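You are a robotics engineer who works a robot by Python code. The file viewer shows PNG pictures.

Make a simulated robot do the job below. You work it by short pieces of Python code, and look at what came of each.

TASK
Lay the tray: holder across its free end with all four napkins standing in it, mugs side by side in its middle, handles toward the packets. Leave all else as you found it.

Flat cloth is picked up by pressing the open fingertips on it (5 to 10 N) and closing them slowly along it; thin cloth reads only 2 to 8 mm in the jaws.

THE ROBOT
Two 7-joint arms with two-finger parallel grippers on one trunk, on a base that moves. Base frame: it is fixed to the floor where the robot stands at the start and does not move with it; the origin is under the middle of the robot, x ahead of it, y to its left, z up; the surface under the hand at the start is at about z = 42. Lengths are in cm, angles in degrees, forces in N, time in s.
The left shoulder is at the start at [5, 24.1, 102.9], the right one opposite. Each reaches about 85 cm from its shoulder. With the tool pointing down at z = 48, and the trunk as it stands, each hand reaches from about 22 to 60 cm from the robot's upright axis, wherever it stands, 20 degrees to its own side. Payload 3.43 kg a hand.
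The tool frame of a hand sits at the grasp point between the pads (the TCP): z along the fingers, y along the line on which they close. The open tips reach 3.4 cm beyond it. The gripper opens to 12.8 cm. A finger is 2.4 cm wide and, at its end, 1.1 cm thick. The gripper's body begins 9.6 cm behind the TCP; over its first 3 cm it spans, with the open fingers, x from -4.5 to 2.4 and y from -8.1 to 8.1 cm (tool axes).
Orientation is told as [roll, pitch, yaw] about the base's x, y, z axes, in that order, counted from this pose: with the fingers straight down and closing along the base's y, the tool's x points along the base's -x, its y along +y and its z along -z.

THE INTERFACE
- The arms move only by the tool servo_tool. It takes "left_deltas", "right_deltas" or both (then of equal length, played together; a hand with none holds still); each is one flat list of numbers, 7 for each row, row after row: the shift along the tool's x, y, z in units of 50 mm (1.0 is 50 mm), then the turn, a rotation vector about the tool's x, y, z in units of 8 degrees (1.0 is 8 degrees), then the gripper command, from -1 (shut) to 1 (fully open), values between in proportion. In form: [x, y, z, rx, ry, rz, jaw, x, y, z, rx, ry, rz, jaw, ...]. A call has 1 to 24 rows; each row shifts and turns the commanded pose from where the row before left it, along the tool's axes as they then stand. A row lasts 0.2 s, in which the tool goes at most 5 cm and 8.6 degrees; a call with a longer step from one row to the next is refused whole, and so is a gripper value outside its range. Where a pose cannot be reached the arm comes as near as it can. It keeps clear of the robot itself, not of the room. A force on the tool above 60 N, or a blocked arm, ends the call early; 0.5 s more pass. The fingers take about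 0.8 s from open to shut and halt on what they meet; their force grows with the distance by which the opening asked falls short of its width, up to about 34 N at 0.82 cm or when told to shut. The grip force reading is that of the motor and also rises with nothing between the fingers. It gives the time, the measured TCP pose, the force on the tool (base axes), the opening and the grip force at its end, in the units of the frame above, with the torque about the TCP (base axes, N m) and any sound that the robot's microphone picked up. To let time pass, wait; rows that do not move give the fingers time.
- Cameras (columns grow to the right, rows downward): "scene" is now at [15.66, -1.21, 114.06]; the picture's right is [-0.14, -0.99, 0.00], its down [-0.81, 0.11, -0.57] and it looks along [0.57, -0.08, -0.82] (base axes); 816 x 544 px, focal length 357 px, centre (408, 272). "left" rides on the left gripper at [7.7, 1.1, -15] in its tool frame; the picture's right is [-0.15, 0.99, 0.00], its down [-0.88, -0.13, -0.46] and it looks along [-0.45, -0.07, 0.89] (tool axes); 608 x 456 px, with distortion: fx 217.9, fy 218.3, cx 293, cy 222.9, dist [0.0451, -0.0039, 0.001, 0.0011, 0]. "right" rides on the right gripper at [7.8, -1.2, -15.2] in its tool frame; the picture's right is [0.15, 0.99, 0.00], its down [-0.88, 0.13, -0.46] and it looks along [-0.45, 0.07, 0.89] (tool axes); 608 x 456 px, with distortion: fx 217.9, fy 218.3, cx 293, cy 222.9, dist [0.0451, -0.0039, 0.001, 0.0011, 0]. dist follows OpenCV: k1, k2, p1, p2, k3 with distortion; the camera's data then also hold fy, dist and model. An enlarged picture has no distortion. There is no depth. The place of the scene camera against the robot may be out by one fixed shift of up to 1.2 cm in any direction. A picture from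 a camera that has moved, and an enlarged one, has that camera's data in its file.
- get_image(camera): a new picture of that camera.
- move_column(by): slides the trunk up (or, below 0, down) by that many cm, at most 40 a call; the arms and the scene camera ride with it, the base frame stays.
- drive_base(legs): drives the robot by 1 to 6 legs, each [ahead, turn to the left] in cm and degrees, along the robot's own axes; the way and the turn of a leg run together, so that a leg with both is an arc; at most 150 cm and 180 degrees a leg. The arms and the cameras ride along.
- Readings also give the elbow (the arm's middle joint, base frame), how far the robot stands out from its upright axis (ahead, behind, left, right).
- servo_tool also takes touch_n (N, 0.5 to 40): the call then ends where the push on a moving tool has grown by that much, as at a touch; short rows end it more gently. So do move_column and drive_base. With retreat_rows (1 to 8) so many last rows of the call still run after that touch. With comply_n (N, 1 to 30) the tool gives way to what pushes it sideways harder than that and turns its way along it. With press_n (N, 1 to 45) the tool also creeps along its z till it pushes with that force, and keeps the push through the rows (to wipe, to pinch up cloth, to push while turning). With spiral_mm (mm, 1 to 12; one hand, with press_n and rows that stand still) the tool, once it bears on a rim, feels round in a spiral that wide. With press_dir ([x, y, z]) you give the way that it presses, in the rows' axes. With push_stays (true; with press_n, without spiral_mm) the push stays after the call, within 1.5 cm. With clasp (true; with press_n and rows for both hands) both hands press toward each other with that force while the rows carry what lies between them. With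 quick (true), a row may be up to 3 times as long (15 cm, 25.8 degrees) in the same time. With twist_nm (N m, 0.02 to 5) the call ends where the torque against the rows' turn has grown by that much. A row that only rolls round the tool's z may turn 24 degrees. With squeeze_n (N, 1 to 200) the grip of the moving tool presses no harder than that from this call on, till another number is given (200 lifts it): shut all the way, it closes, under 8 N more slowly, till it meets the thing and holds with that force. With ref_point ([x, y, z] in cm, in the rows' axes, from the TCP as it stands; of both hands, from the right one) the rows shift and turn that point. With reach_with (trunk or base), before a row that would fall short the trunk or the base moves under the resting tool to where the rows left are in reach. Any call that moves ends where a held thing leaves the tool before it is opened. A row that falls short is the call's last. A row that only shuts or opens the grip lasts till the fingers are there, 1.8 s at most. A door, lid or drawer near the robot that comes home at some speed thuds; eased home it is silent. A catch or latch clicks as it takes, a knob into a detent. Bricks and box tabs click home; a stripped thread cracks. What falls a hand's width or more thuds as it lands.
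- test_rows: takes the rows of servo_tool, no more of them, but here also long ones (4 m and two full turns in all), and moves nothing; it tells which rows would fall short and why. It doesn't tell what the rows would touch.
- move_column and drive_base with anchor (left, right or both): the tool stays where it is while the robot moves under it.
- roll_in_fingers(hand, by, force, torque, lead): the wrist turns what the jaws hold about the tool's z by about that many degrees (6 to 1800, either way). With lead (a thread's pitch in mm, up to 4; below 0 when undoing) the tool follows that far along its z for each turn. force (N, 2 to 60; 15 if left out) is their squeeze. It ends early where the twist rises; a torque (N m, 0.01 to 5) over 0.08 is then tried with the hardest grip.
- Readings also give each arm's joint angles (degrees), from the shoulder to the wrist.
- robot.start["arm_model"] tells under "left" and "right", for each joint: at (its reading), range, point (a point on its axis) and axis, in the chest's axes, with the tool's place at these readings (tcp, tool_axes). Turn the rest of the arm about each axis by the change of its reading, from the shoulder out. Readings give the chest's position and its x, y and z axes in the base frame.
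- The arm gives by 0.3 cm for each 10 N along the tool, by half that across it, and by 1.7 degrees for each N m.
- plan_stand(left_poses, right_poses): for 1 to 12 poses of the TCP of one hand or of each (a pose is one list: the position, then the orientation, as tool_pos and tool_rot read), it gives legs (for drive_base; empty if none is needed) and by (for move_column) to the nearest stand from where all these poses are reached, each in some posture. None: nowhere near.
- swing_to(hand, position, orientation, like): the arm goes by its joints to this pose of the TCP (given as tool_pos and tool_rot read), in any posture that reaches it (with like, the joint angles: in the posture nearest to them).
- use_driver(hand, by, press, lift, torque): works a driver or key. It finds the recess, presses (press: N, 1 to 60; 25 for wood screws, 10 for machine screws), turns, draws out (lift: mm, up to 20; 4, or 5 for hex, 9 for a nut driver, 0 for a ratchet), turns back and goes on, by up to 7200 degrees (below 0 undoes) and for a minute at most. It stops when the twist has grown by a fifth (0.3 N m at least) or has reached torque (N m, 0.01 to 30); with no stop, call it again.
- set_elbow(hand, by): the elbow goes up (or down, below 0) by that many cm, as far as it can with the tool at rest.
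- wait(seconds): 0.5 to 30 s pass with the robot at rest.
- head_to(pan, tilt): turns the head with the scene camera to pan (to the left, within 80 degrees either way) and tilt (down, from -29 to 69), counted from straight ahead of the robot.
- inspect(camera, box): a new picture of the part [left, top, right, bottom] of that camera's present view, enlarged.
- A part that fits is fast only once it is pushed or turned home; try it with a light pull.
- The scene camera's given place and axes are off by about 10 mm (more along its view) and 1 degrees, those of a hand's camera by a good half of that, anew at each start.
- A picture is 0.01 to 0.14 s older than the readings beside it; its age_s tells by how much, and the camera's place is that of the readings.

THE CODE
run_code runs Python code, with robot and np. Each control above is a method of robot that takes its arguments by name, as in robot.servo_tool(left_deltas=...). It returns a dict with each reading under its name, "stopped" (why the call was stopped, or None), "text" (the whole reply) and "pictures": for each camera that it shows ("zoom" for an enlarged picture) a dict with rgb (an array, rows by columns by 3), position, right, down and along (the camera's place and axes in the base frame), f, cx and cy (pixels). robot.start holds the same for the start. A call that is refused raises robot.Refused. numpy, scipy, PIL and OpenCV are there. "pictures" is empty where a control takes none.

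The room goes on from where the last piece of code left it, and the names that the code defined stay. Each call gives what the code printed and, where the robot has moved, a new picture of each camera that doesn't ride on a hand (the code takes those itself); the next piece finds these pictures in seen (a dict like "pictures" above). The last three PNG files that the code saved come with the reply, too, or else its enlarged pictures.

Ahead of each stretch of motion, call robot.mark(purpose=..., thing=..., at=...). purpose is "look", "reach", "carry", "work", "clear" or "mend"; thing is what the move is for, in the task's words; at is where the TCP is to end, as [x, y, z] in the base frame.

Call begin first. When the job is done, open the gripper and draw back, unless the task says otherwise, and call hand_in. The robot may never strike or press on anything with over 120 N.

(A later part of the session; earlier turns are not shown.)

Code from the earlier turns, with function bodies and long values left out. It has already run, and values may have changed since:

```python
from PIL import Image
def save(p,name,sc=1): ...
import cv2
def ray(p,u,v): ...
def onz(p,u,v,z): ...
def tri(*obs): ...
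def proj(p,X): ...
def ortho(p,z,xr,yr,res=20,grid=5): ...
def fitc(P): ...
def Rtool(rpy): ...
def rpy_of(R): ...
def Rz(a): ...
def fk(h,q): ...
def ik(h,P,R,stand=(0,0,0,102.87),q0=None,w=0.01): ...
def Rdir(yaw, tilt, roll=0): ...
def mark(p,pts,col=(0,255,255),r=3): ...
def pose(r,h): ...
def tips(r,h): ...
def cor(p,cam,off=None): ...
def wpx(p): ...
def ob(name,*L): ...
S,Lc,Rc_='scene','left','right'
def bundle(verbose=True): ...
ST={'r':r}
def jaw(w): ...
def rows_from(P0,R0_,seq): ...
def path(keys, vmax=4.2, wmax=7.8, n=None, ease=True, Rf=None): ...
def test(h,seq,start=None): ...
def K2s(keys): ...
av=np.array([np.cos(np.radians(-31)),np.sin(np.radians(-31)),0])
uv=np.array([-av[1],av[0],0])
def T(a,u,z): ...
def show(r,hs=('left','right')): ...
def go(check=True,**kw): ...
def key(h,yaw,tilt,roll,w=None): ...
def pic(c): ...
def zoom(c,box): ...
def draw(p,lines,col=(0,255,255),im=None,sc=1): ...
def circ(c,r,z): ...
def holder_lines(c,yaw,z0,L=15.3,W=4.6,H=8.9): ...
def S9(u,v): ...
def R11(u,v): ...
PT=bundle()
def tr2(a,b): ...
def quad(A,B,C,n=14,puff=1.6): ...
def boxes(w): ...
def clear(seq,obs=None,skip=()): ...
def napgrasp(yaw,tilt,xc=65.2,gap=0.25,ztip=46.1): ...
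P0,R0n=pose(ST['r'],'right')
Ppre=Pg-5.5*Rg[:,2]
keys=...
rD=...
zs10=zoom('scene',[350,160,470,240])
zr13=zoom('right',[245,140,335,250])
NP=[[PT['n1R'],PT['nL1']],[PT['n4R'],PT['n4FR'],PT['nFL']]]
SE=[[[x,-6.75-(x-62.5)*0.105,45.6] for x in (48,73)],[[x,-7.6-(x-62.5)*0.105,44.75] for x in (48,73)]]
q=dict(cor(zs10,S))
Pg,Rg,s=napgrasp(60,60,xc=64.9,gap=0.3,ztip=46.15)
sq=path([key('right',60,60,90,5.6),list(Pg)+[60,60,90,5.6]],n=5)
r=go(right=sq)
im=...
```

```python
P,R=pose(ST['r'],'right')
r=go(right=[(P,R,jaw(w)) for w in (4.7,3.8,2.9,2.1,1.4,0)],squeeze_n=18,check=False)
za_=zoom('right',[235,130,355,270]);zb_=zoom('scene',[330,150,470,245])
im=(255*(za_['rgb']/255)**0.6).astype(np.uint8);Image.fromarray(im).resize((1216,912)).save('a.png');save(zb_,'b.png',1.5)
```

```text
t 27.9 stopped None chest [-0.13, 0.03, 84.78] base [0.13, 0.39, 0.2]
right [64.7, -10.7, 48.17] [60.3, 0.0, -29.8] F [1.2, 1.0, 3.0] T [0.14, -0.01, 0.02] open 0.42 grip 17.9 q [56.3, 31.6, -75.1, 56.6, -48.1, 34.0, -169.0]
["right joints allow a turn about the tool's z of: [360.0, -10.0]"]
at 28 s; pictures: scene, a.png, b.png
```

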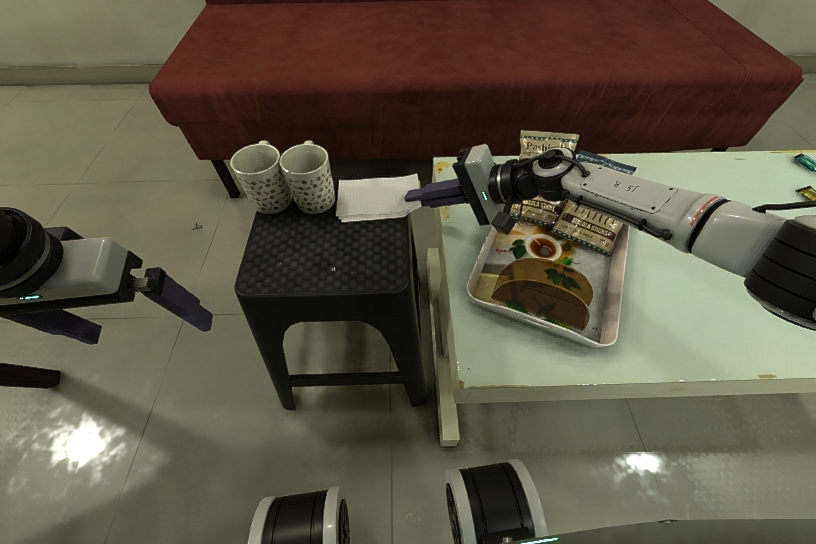

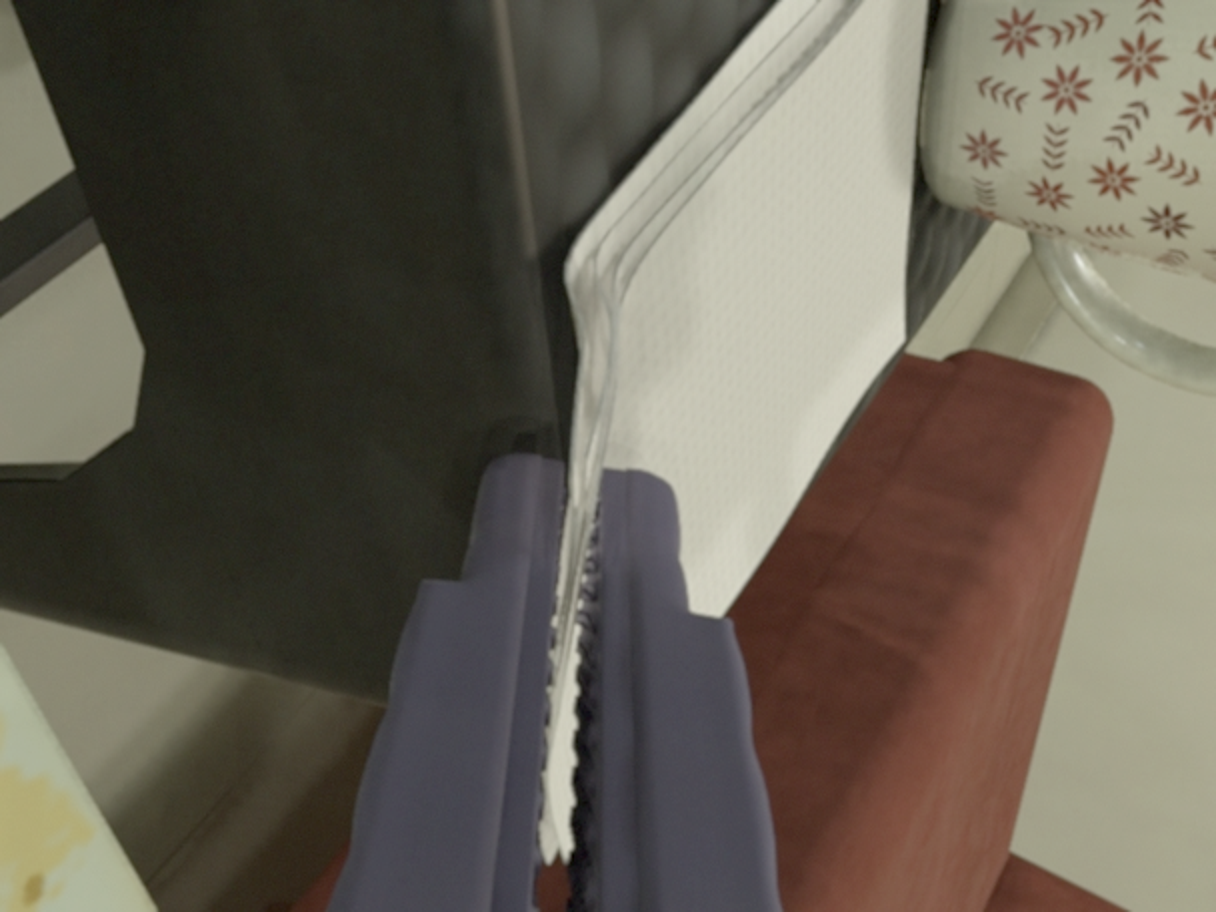

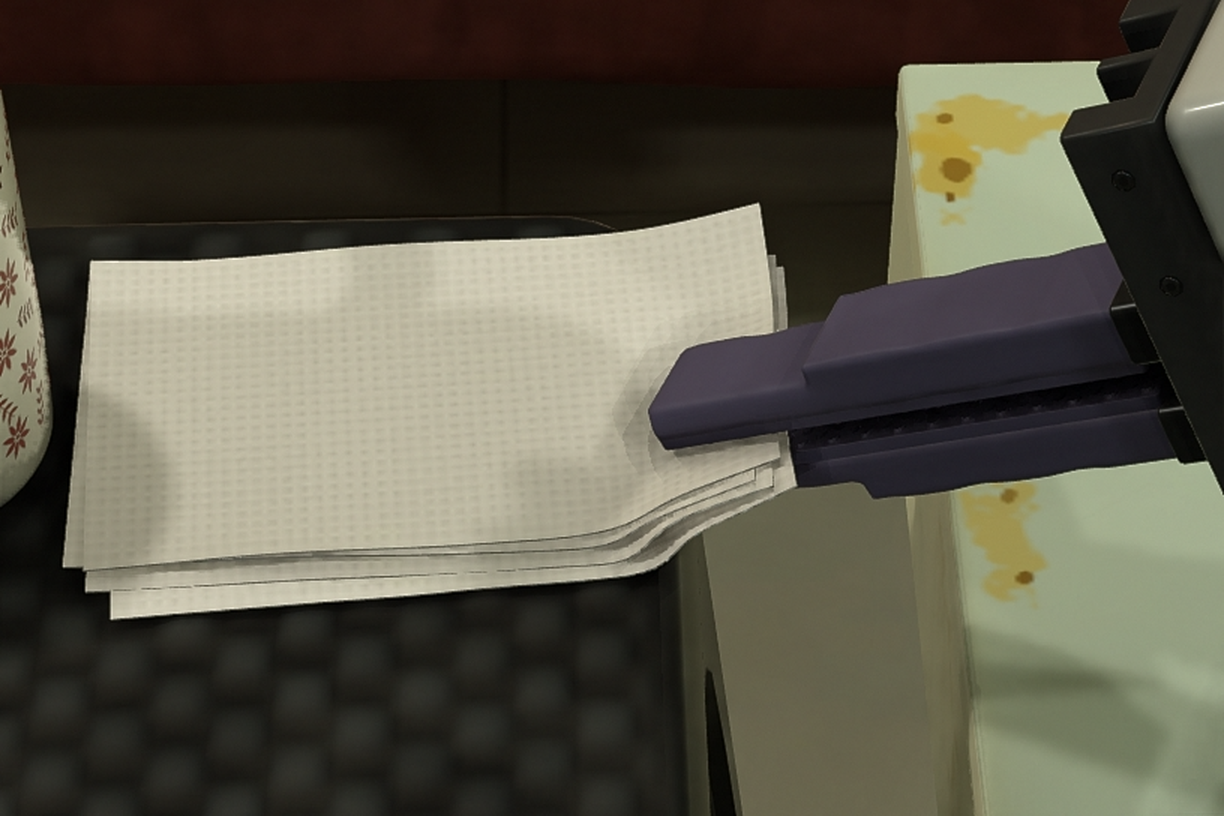

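```python
robot.mark(purpose='carry',thing='napkins',at=[38,-35,51])
keys=[key('right',60,60,90,0),[64.2,-10.7,52,60,60,91,0],[62.5,-11,58,60,56,105,0],[59.5,-12.5,65,60,48,135,0]]
sq=path(keys,vmax=2.6,wmax=6);print(len(sq))
r=go(right=sq)
if r:
    save(pic('right'),'a.png',2);save(zoom('scene',[300,70,540,260]),'b.png',1.5)
```

```text
12
t 30.7 stopped None chest [-0.04, 0.06, 84.88] base [0.13, 0.39, 0.2]
right [59.57, -12.28, 64.55] [37.5, 31.2, -63.9] F [0.5, -0.5, 0.0] T [-0.03, -0.03, 0.02] open 0.42 grip 17.9 q [96.0, 46.6, -106.4, 89.3, -61.5, 34.7, -78.2]
["right joints allow a turn about the tool's z of: [290.0, -100.0]"]
at 31 s; pictures: scene, a.png, b.png
```

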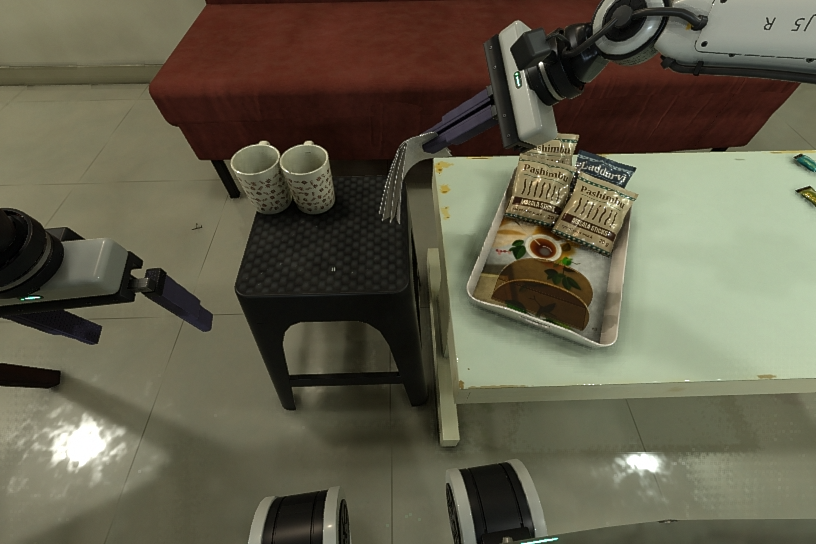

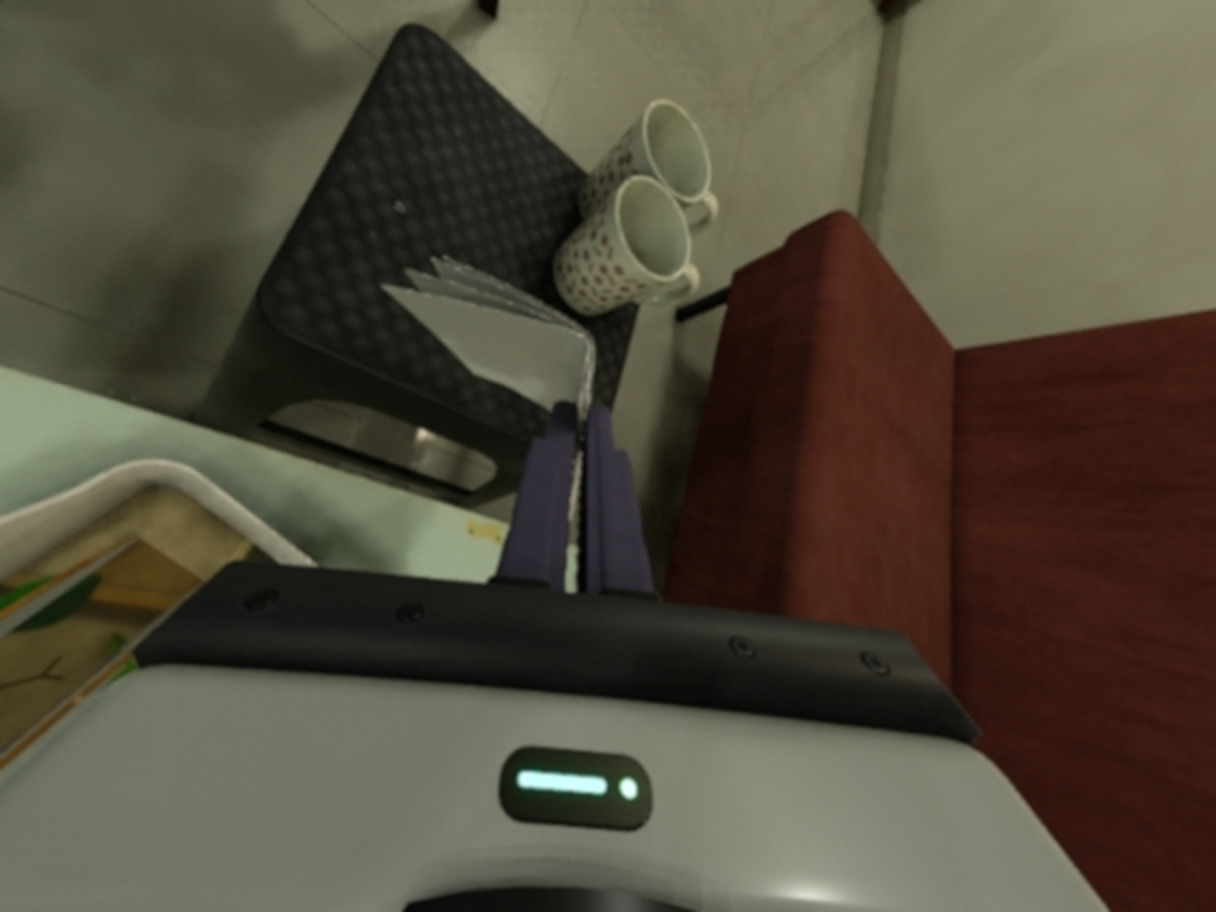

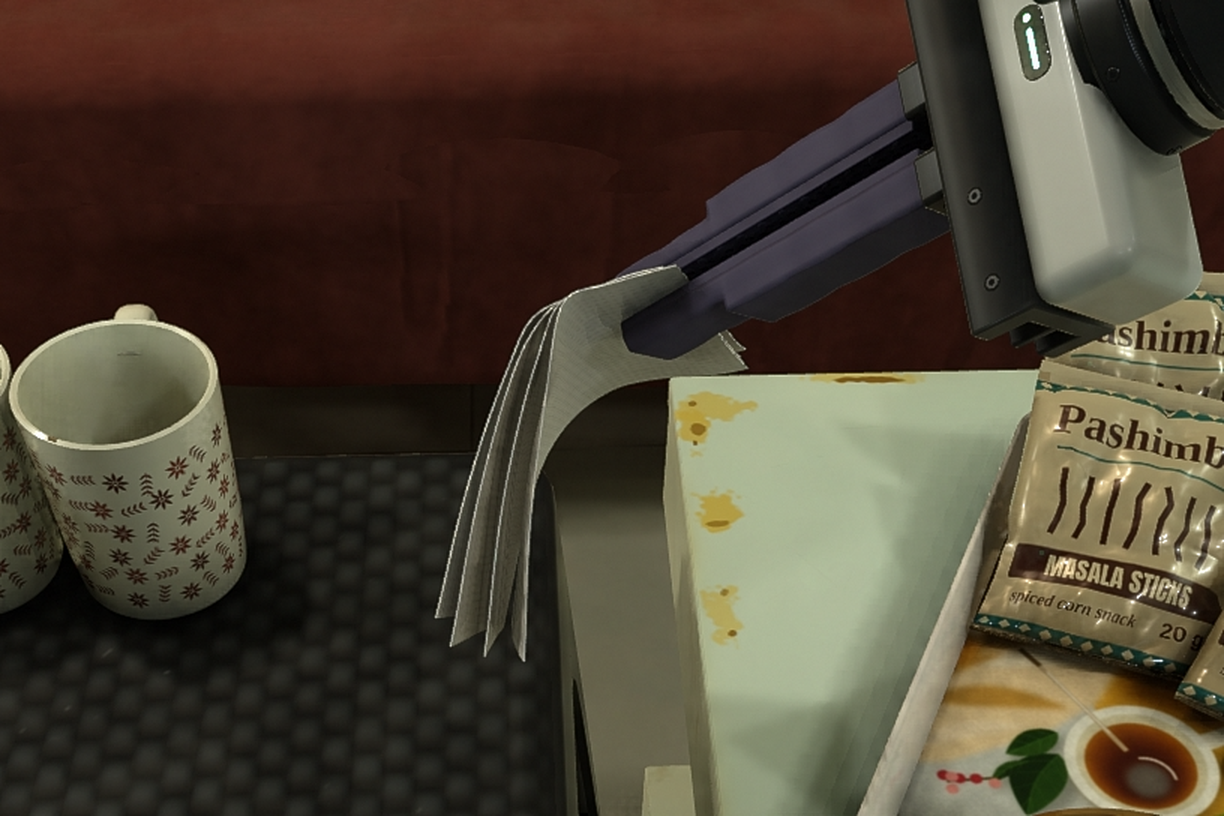

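```python
robot.mark(purpose='carry',thing='napkins',at=[38,-35,51])
ST['r']=robot.move_column(by=6);show(ST['r'],('right',))
Hn=T(50.5,-7.0,72.8)
keys=[key('right',60,48,135,0),[52,-20,73,60,32,162,0],list(Hn)+[59,20,180,0]]
sq=path(keys,vmax=3,wmax=5);print(len(sq))
r=go(right=sq)
if r:
    r5=pic('right');save(r5,'a.png',2);zs11=zoom('scene',[420,120,720,370]);save(zs11,'b.png',1.5)
```

```text
t 32.4 stopped None chest [0.04, -0.02, 90.78] base [0.13, 0.39, 0.2]
right [59.6, -12.35, 70.56] [37.6, 31.2, -63.8] F [0.3, -0.3, 0.3] T [-0.04, -0.03, 0.04] open 0.42 grip 17.2 q [97.0, 46.4, -108.0, 89.3, -60.1, 33.9, -79.0]
14
t 35.7 stopped None chest [0.03, 0.07, 90.67] base [0.13, 0.39, 0.2]
right [39.6, -31.82, 72.8] [0.1, 19.9, -121.2] F [0.2, 0.2, 0.5] T [-0.01, 0.01, 0.04] open 0.42 grip 17.9 q [127.5, 83.0, -121.3, 120.0, -75.5, 74.8, -23.7]
["right joints allow a turn about the tool's z of: [190.0, -140.0]"]
at 36 s; pictures: scene, a.png, b.png
```

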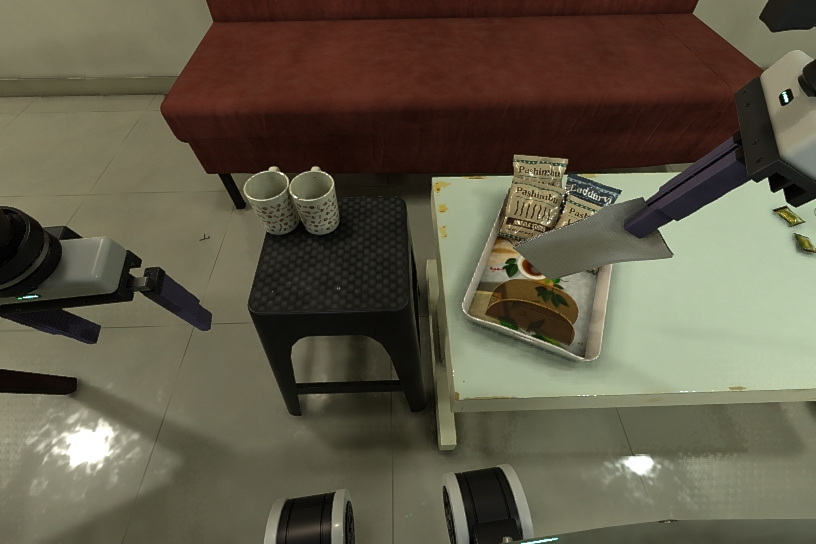

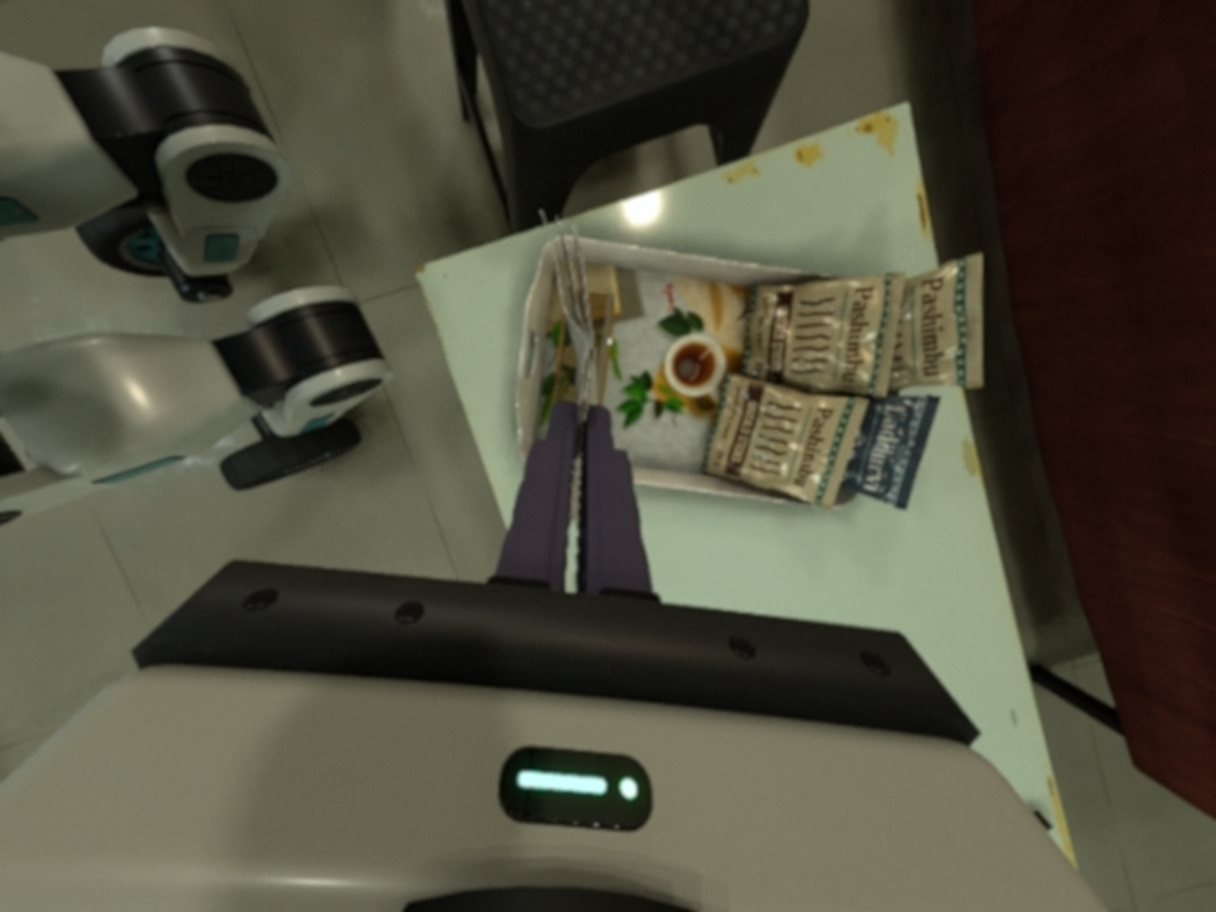

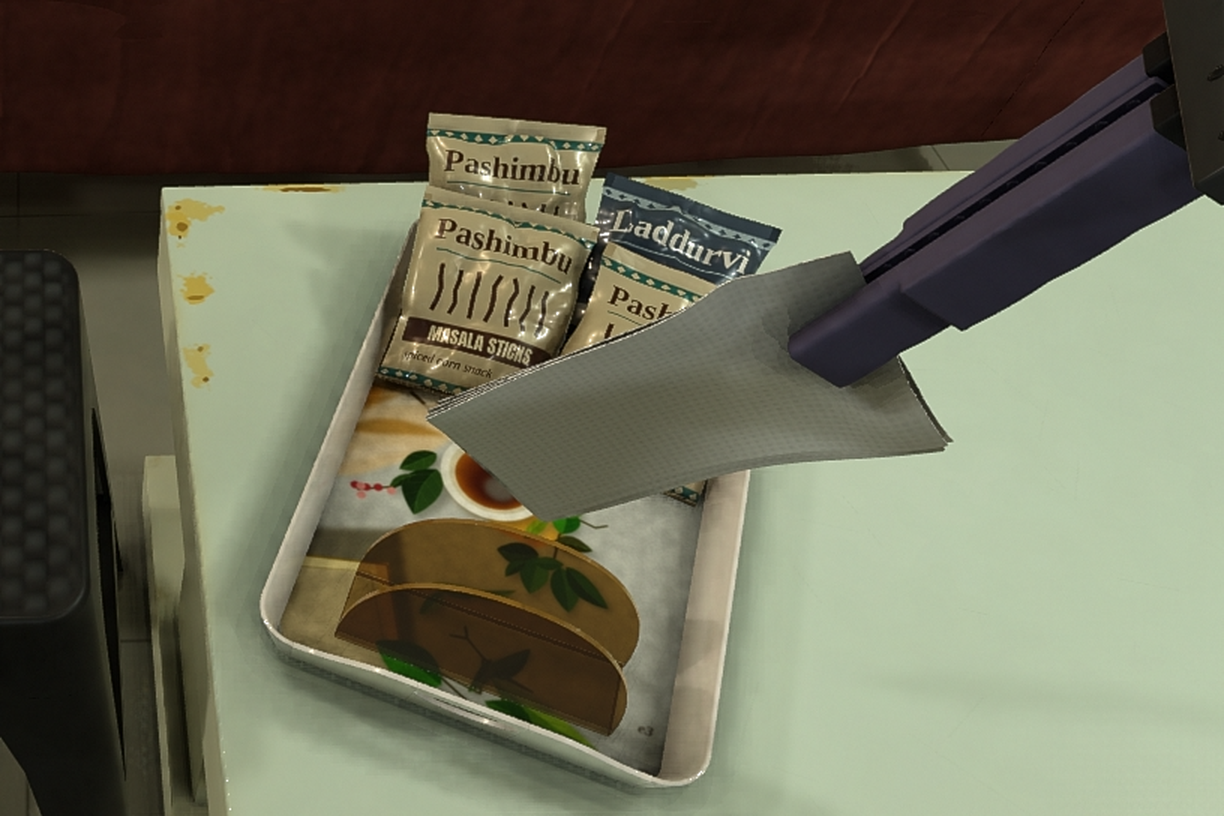

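```python
rE=ST['r']
zr14=zoom('right',[235,95,345,225]);zs12=zoom('scene',[500,185,690,310])
hc=T(50.5,-1.12,0)
q=dict(cor(zr14,Rc_));q['rgb']=(255*(zr14['rgb']/255)**0.7).astype(np.uint8)
Image.fromarray(np.vstack([cv2.resize(q['rgb'],None,fx=2,fy=2,interpolation=cv2.INTER_CUBIC),draw(q,holder_lines(hc,59,42.1,H=9.1),sc=2)])).save('a.png')
im=(255*(zs12['rgb']/255)**0.7).astype(np.uint8);Image.fromarray(im).resize((1632,1088),Image.LANCZOS).save('b.png')
Image.fromarray(draw(cor(zs11,S),holder_lines(hc,59,42.1,H=9.1),sc=2)).save('c.png')
```

```text
at 39 s; pictures: a.png, b.png, c.png
```

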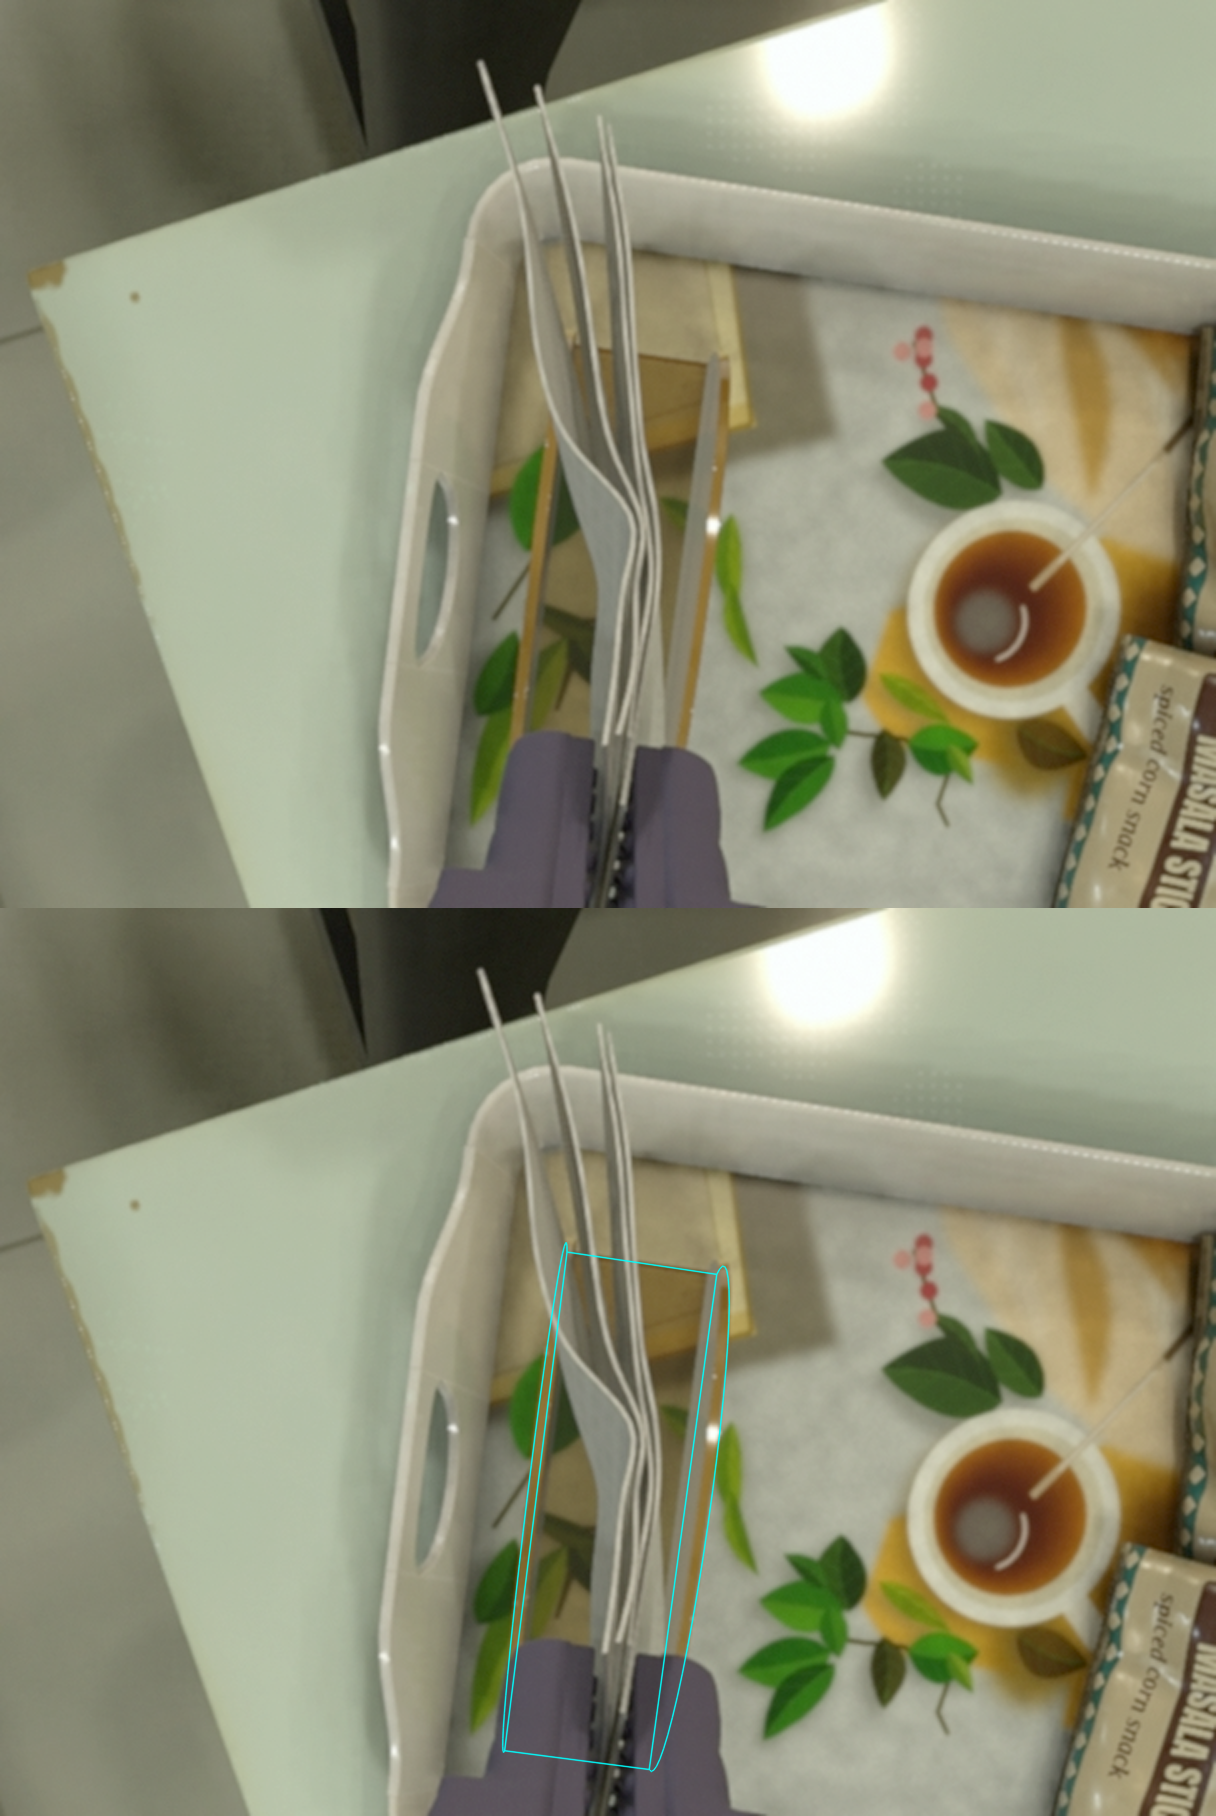

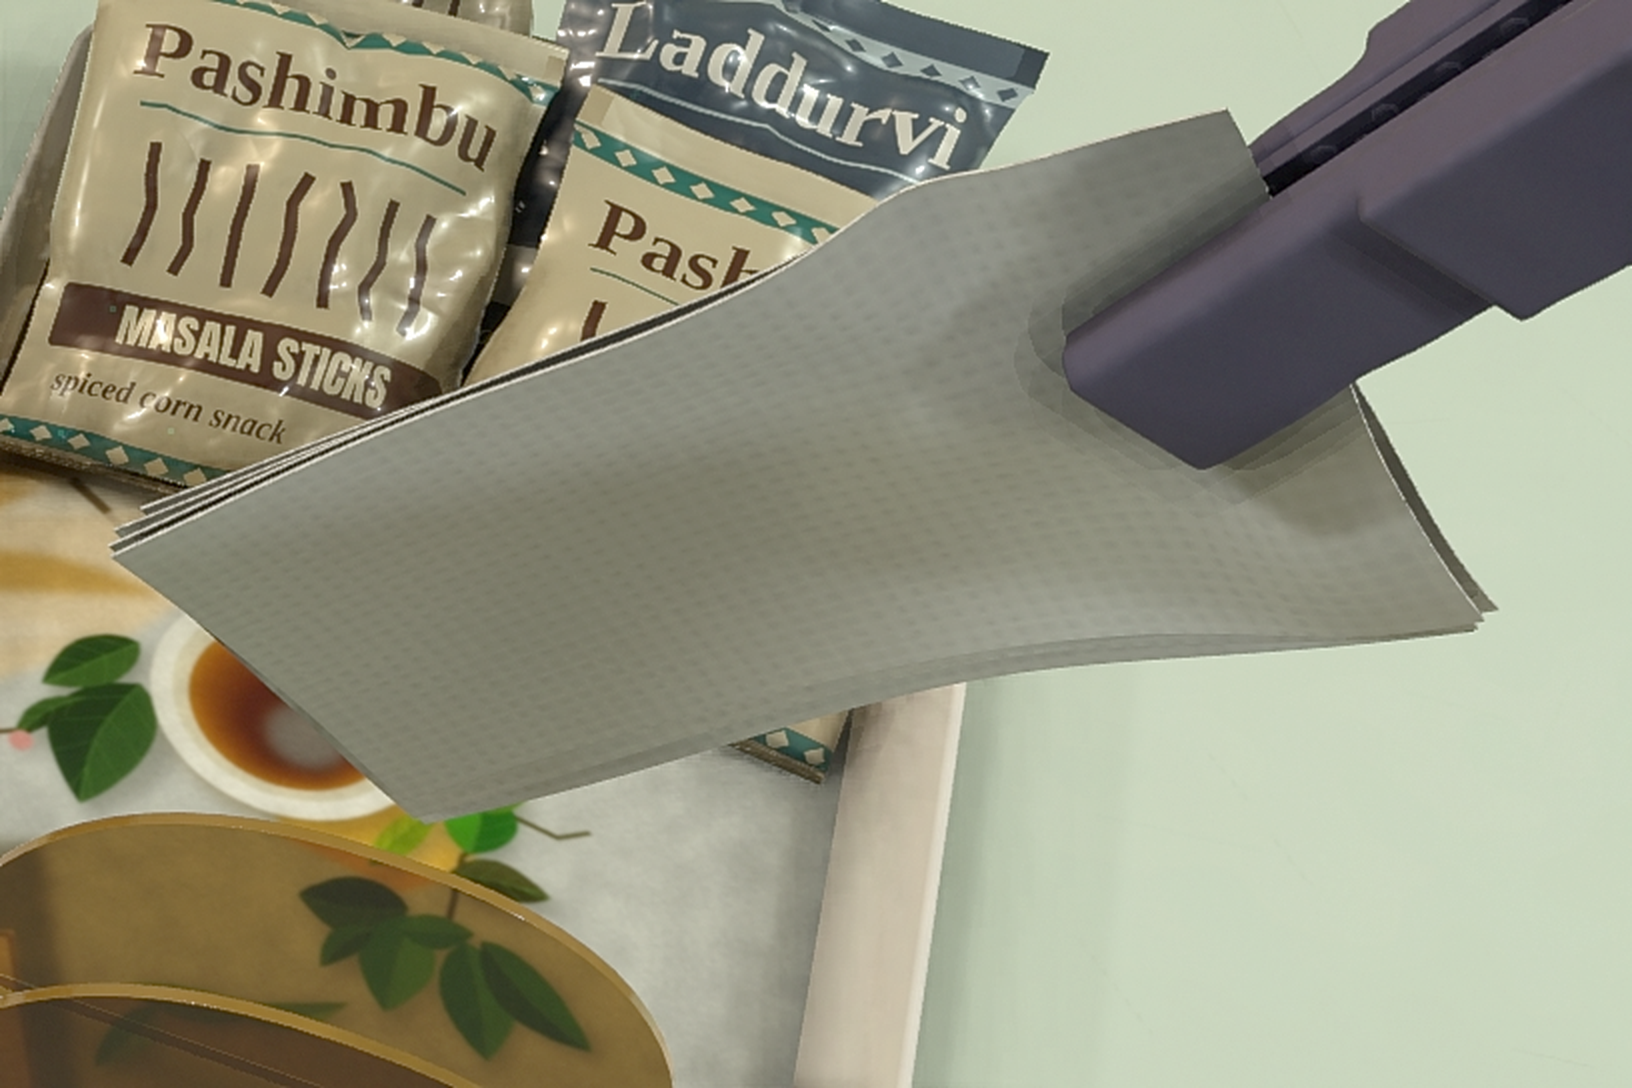

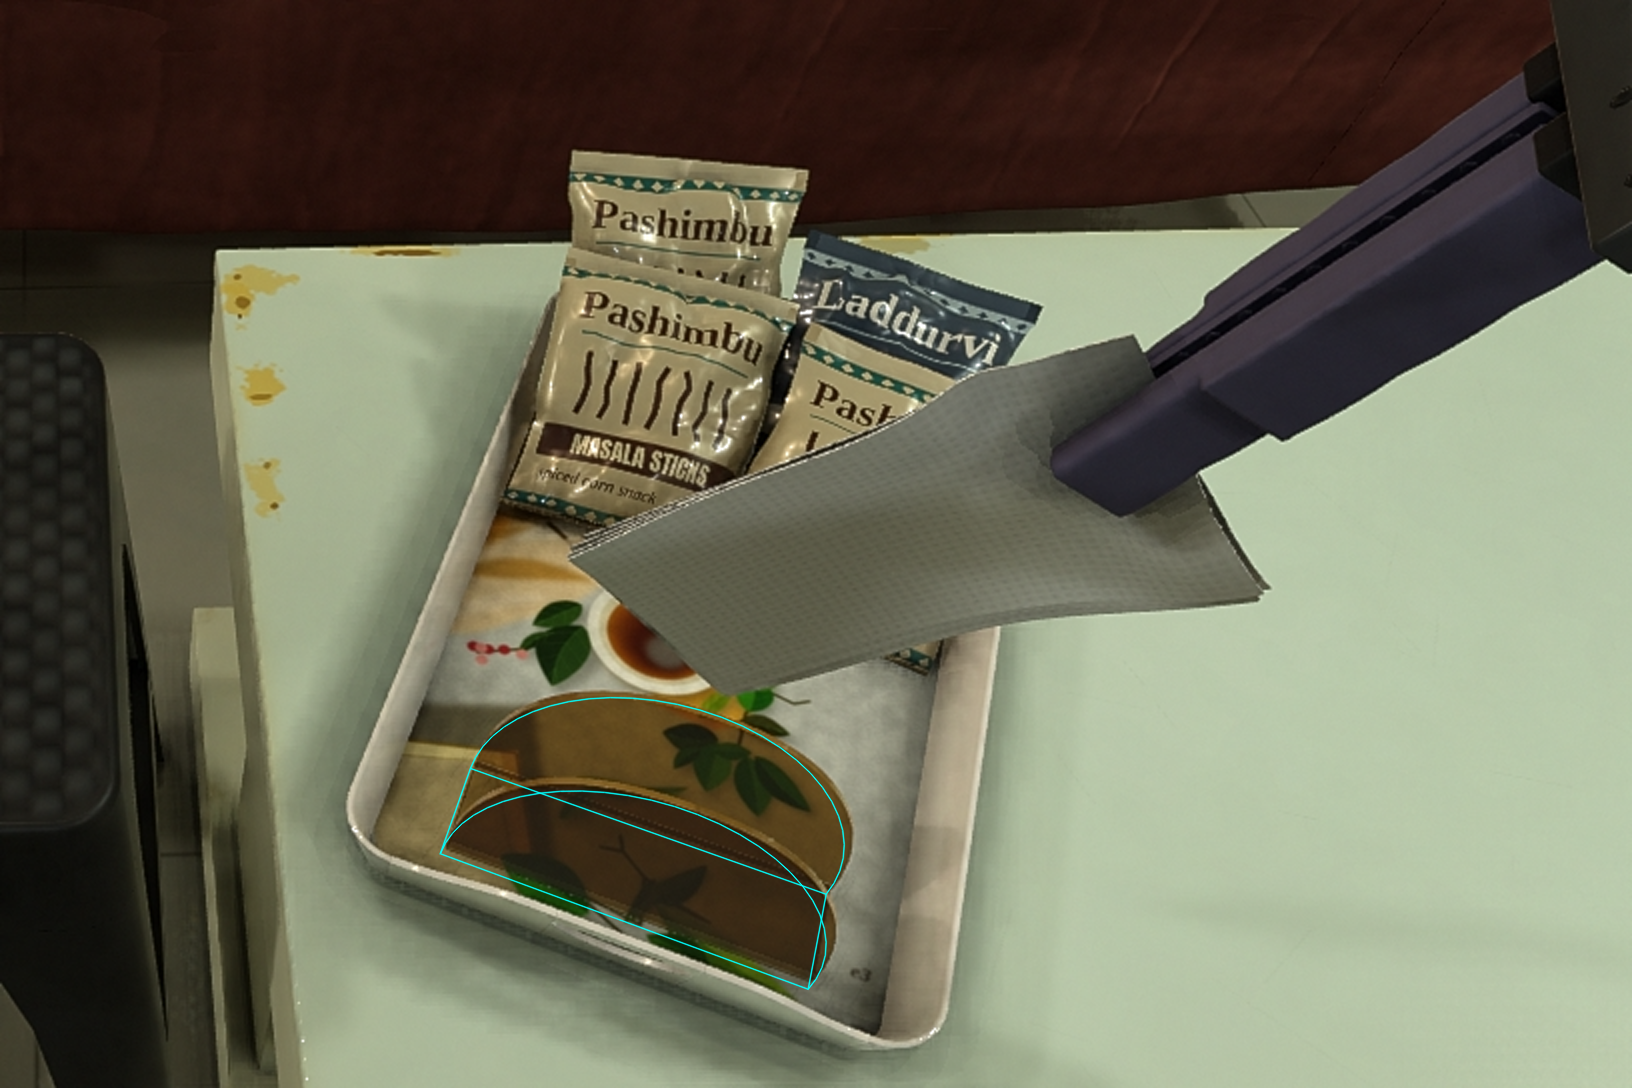

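```python
cs=cor(zs12,S);ch=cor(zr14,Rc_);P,R=pose(rE,'right')
def au(X): return np.array([X@av,X@uv,X[2]]).round(2)
print('tcp',au(P))
for n,a,b in [('n1',(112,552),(481,61)),('n2',(114,545),(538,86)),('n3',(116,530),(600,116)),('n4',(141,510),(610,125)),('top grip',(1228,110),(605,742)),('kink',(905,186),(640,520))]:
    X,e=tri((cor(zs12,S),a[0]/2,a[1]/2),(ch,b[0]/2,b[1]/2));print(n,au(X),e,((X-P)@R).round(1))
def ona(p,u,v,a):
    o,d=ray(p,u,v);return o+d*(a-o@av)/(d@av)
for nm,px in [('low',(425,822)),('low n1',(430,795)),('botmid',(1050,660)),('gripbot',(1490,615))]:
    for a in (49,50,50.5,51):
        X=ona(cs,px[0]/2,px[1]/2,a);print(nm,a,au(X),((X-P)@R).round(1),(proj(ch,X)[0]*2).round(0))
```

```text
tcp [50.33 -6.88 72.8 ]
n1 [46.78  5.99 63.85] [0.03, 0.03] [ 9.  -3.6 12.8]
n2 [47.69  6.01 63.03] [0.01, 0.01] [ 8.8 -2.7 13.6]
n3 [48.77  6.02 62.16] [0.01, 0.01] [ 8.5 -1.6 14.4]
n4 [48.97  5.75 62.56] [0.01, 0.01] [ 8.4 -1.4 13.9]
top grip [49.89 -4.59 74.31] [0.06, 0.06] [ 2.7 -0.4 -0.6]
kink [50.06 -1.9  71.78] [0.0, 0.0] [ 4.3 -0.3  2.7]
low 49 [49.   -0.49 57.24] [ 0.7 -1.4 16.8] [565. 525.]
low 50 [50.  -0.7 56. ] [ 0.1 -0.4 17.9] [608. 548.]
low 50.5 [50.5  -0.8  55.37] [-0.2  0.1 18.5] [629. 559.]
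low 51 [51.   -0.91 54.75] [-0.5  0.6 19. ] [649. 569.]
low n1 49 [49.   -0.34 57.97] [ 1.1 -1.4 16.2] [566. 514.]
low n1 50 [50.   -0.54 56.75] [ 0.5 -0.4 17.3] [610. 537.]
low n1 50.5 [50.5  -0.65 56.13] [ 0.2  0.1 17.8] [632. 548.]
low n1 51 [51.   -0.75 55.52] [-0.1  0.6 18.3] [652. 559.]
botmid 49 [49.   -6.86 65.25] [-2.6 -1.3  7.1] [516. 861.]
botmid 50 [50.   -7.25 64.23] [-3.3 -0.3  7.9] [573. 885.]
botmid 50.5 [50.5  -7.45 63.73] [-3.6  0.2  8.3] [600. 896.]
botmid 51 [51.   -7.64 63.22] [-4.   0.7  8.7] [625. 907.]
gripbot 49 [ 49.   -10.92  68.42] [-5.3 -1.3  2.7] [ 476. 1155.]
gripbot 50 [ 50.   -11.43  67.49] [-6.1 -0.3  3.4] [ 540. 1177.]
gripbot 50.5 [ 50.5  -11.69  67.03] [-6.5  0.2  3.8] [ 570. 1187.]
gripbot 51 [ 51.   -11.94  66.57] [-6.9  0.7  4.1] [ 598. 1197.]
at 39 s; pictures: none, as the robot has not moved
```

```python
CT=np.array([-0.3,0,18.5])
def nk(a,u,z,tilt,dyaw=0,w=0):
    R=Rdir(59+dyaw,tilt,180);return list(T(a,u,z)-R@CT)+[59+dyaw,tilt,180,w]
robot.mark(purpose='carry',thing='napkins',at=[round(float(x),1) for x in nk(50.6,6.8,42.7,67.5)[:3]])
keys=[key('right',59,20,180,0),nk(50.95,-1.2,53,19,-5),nk(51.0,-1.2,48.8,19,-6)]
sq=path(keys,vmax=1.3,wmax=3);print(len(sq))
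r=go(right=sq)
def look2():
    global zh_,zs_
    zh_=zoom('right',[225,85,365,245]);zs_=zoom('scene',[450,225,660,375])
    Image.fromarray((255*(zh_['rgb']/255)**0.7).astype(np.uint8)).resize((1216,912),Image.LANCZOS).save('a.png')
    Image.fromarray((255*(zs_['rgb']/255)**0.7).astype(np.uint8)).resize((1632,1088),Image.LANCZOS).save('b.png')
look2()
```

```text
7
t 40.3 stopped None chest [0.03, 0.07, 90.67] base [0.13, 0.39, 0.2]
right [39.62, -31.73, 66.53] [-0.2, 19.2, -126.8] F [0.5, 0.3, -0.5] T [-0.02, 0.01, 0.03] open 0.42 grip 18.0 q [119.3, 83.0, -125.0, 121.7, -84.3, 64.8, -17.3]
["right joints allow a turn about the tool's z of: [190.0, -150.0]"]
at 40 s; pictures: scene, a.png, b.png
```

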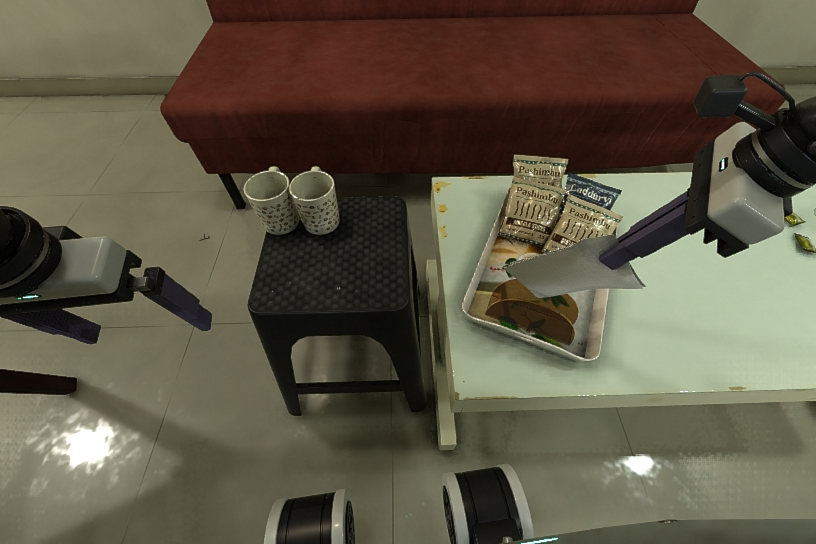

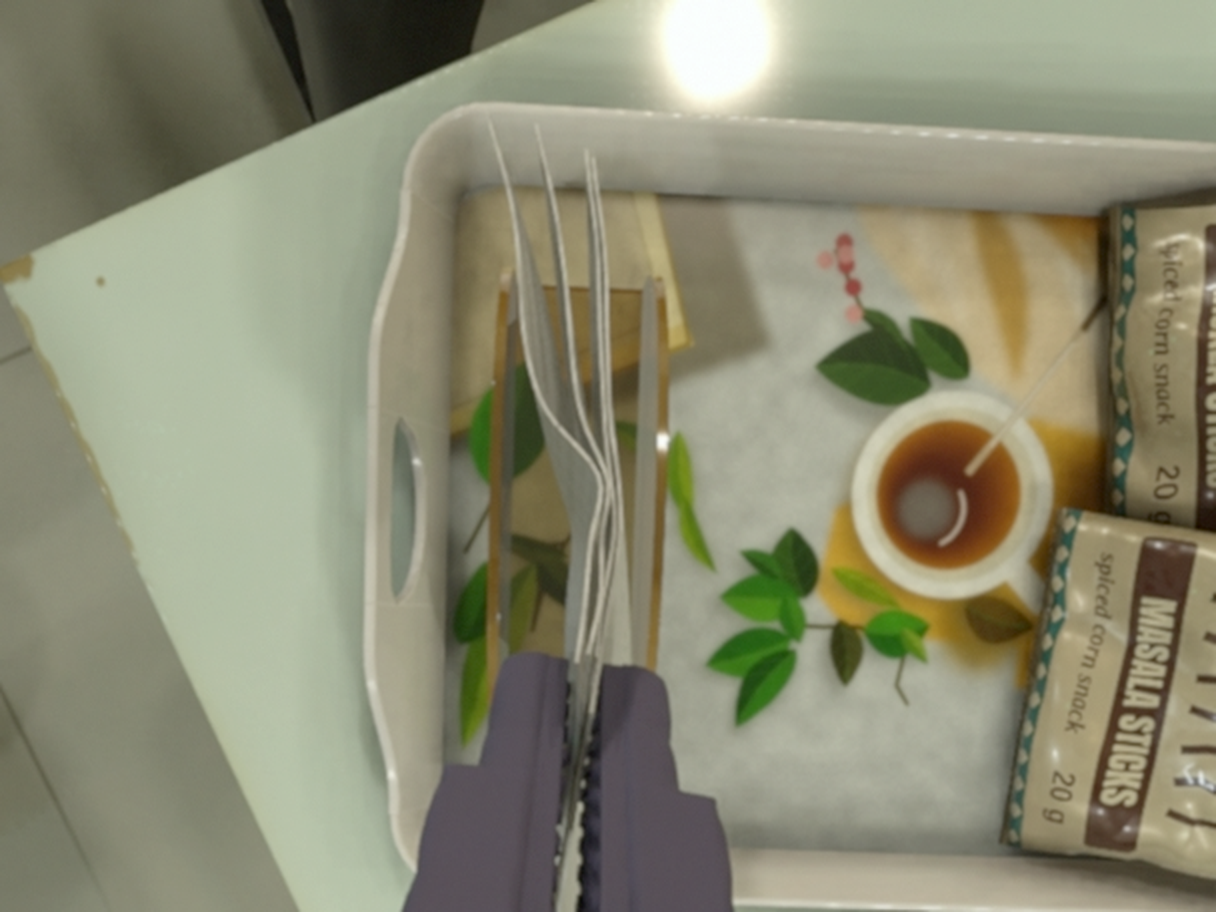

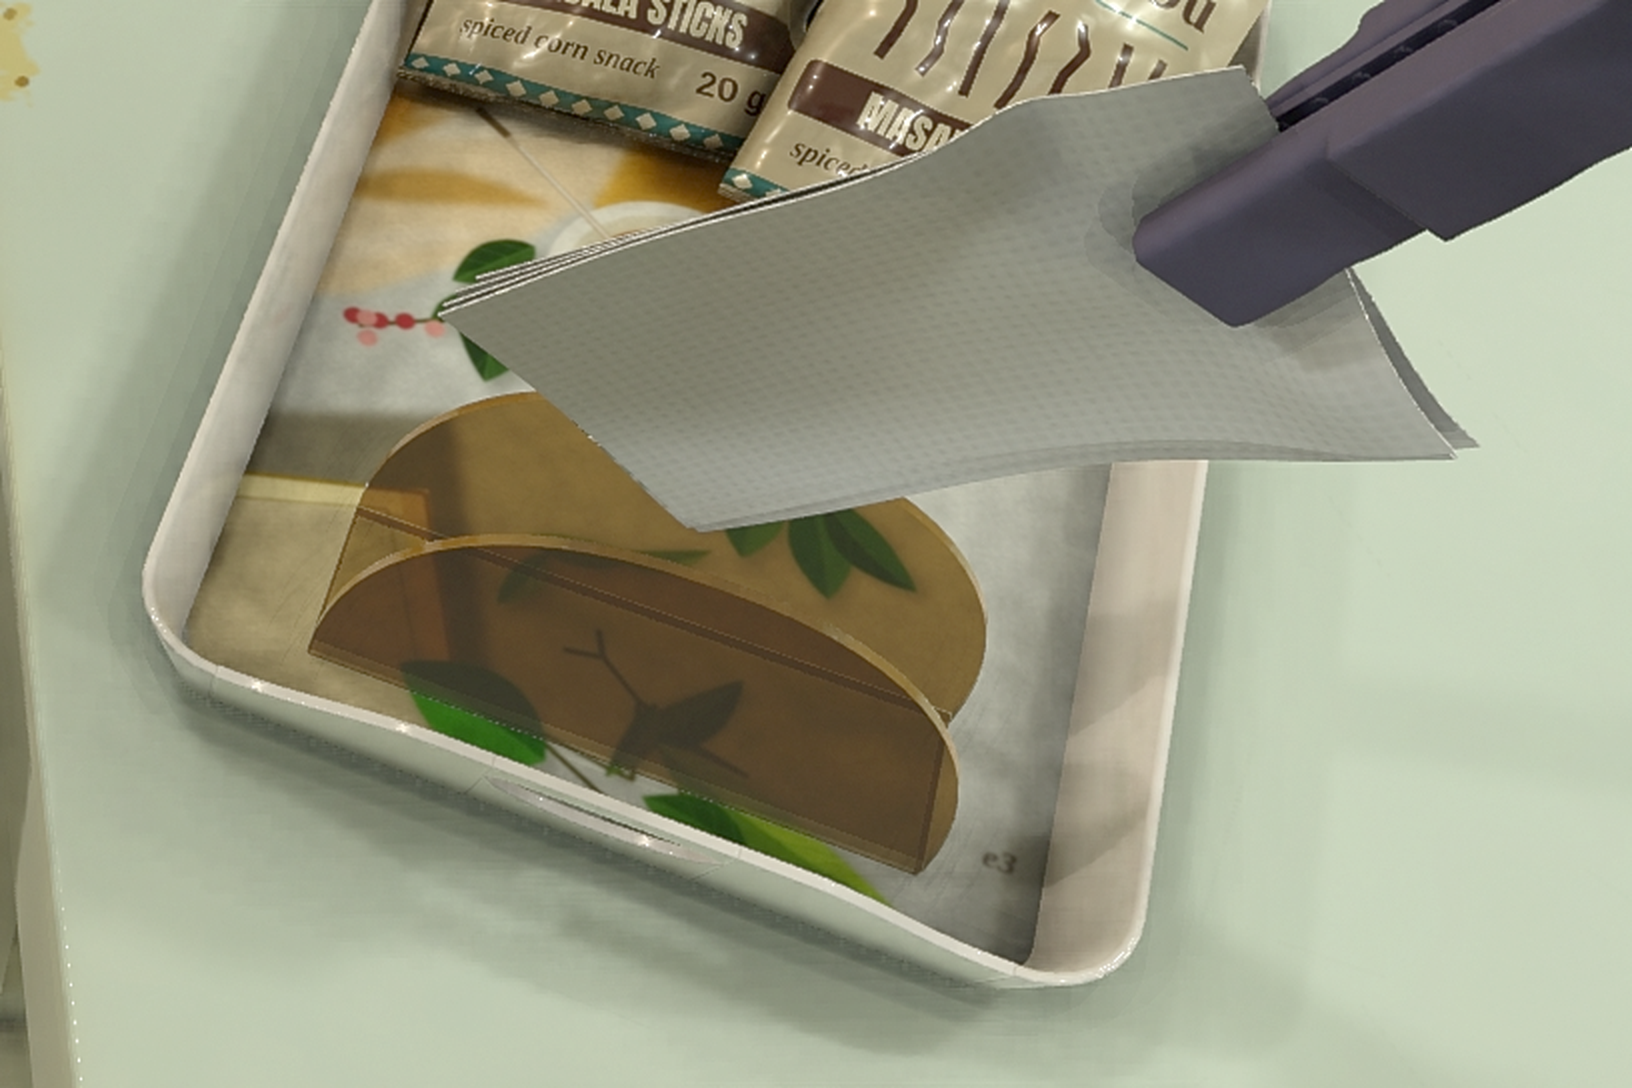

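```python
keys=[key('right',53,19,180,0),nk(50.9,-0.3,45.4,24,-5),nk(50.8,2.6,43.9,38,-3.5),nk(50.7,5.0,43.5,52,-2)]
sq=path(keys,vmax=1.6,wmax=3.5);print(len(sq),clear(sq,skip=('stool','mugs')))
print(test('right',sq+K2s([nk(50.6,6.8,42.7,67.5)])))
r=go(right=sq)
look2()
```

```text
13 {'packets': (15.83, 'tip+1', 12), 'rim': (6.03, 'tip-1', 12), 'table': (10.09, 'tip-1', 12), 'holder': (3.25, 'tip-1', 12)}
every row is in reach
t 45.9 stopped None chest [-0.08, 0.15, 91.03] base [0.13, 0.39, 0.2]
right [38.2, -34.02, 54.93] [0.0, 52.2, -123.4] F [-1.1, 0.7, 0.4] T [-0.01, 0.03, 0.02] open 0.42 grip 17.4 q [104.6, 90.2, -147.7, 104.4, -18.5, 28.9, -109.1]
["right joints allow a turn about the tool's z of: [280.0, -60.0]"]
at 46 s; pictures: scene, a.png, b.png
```

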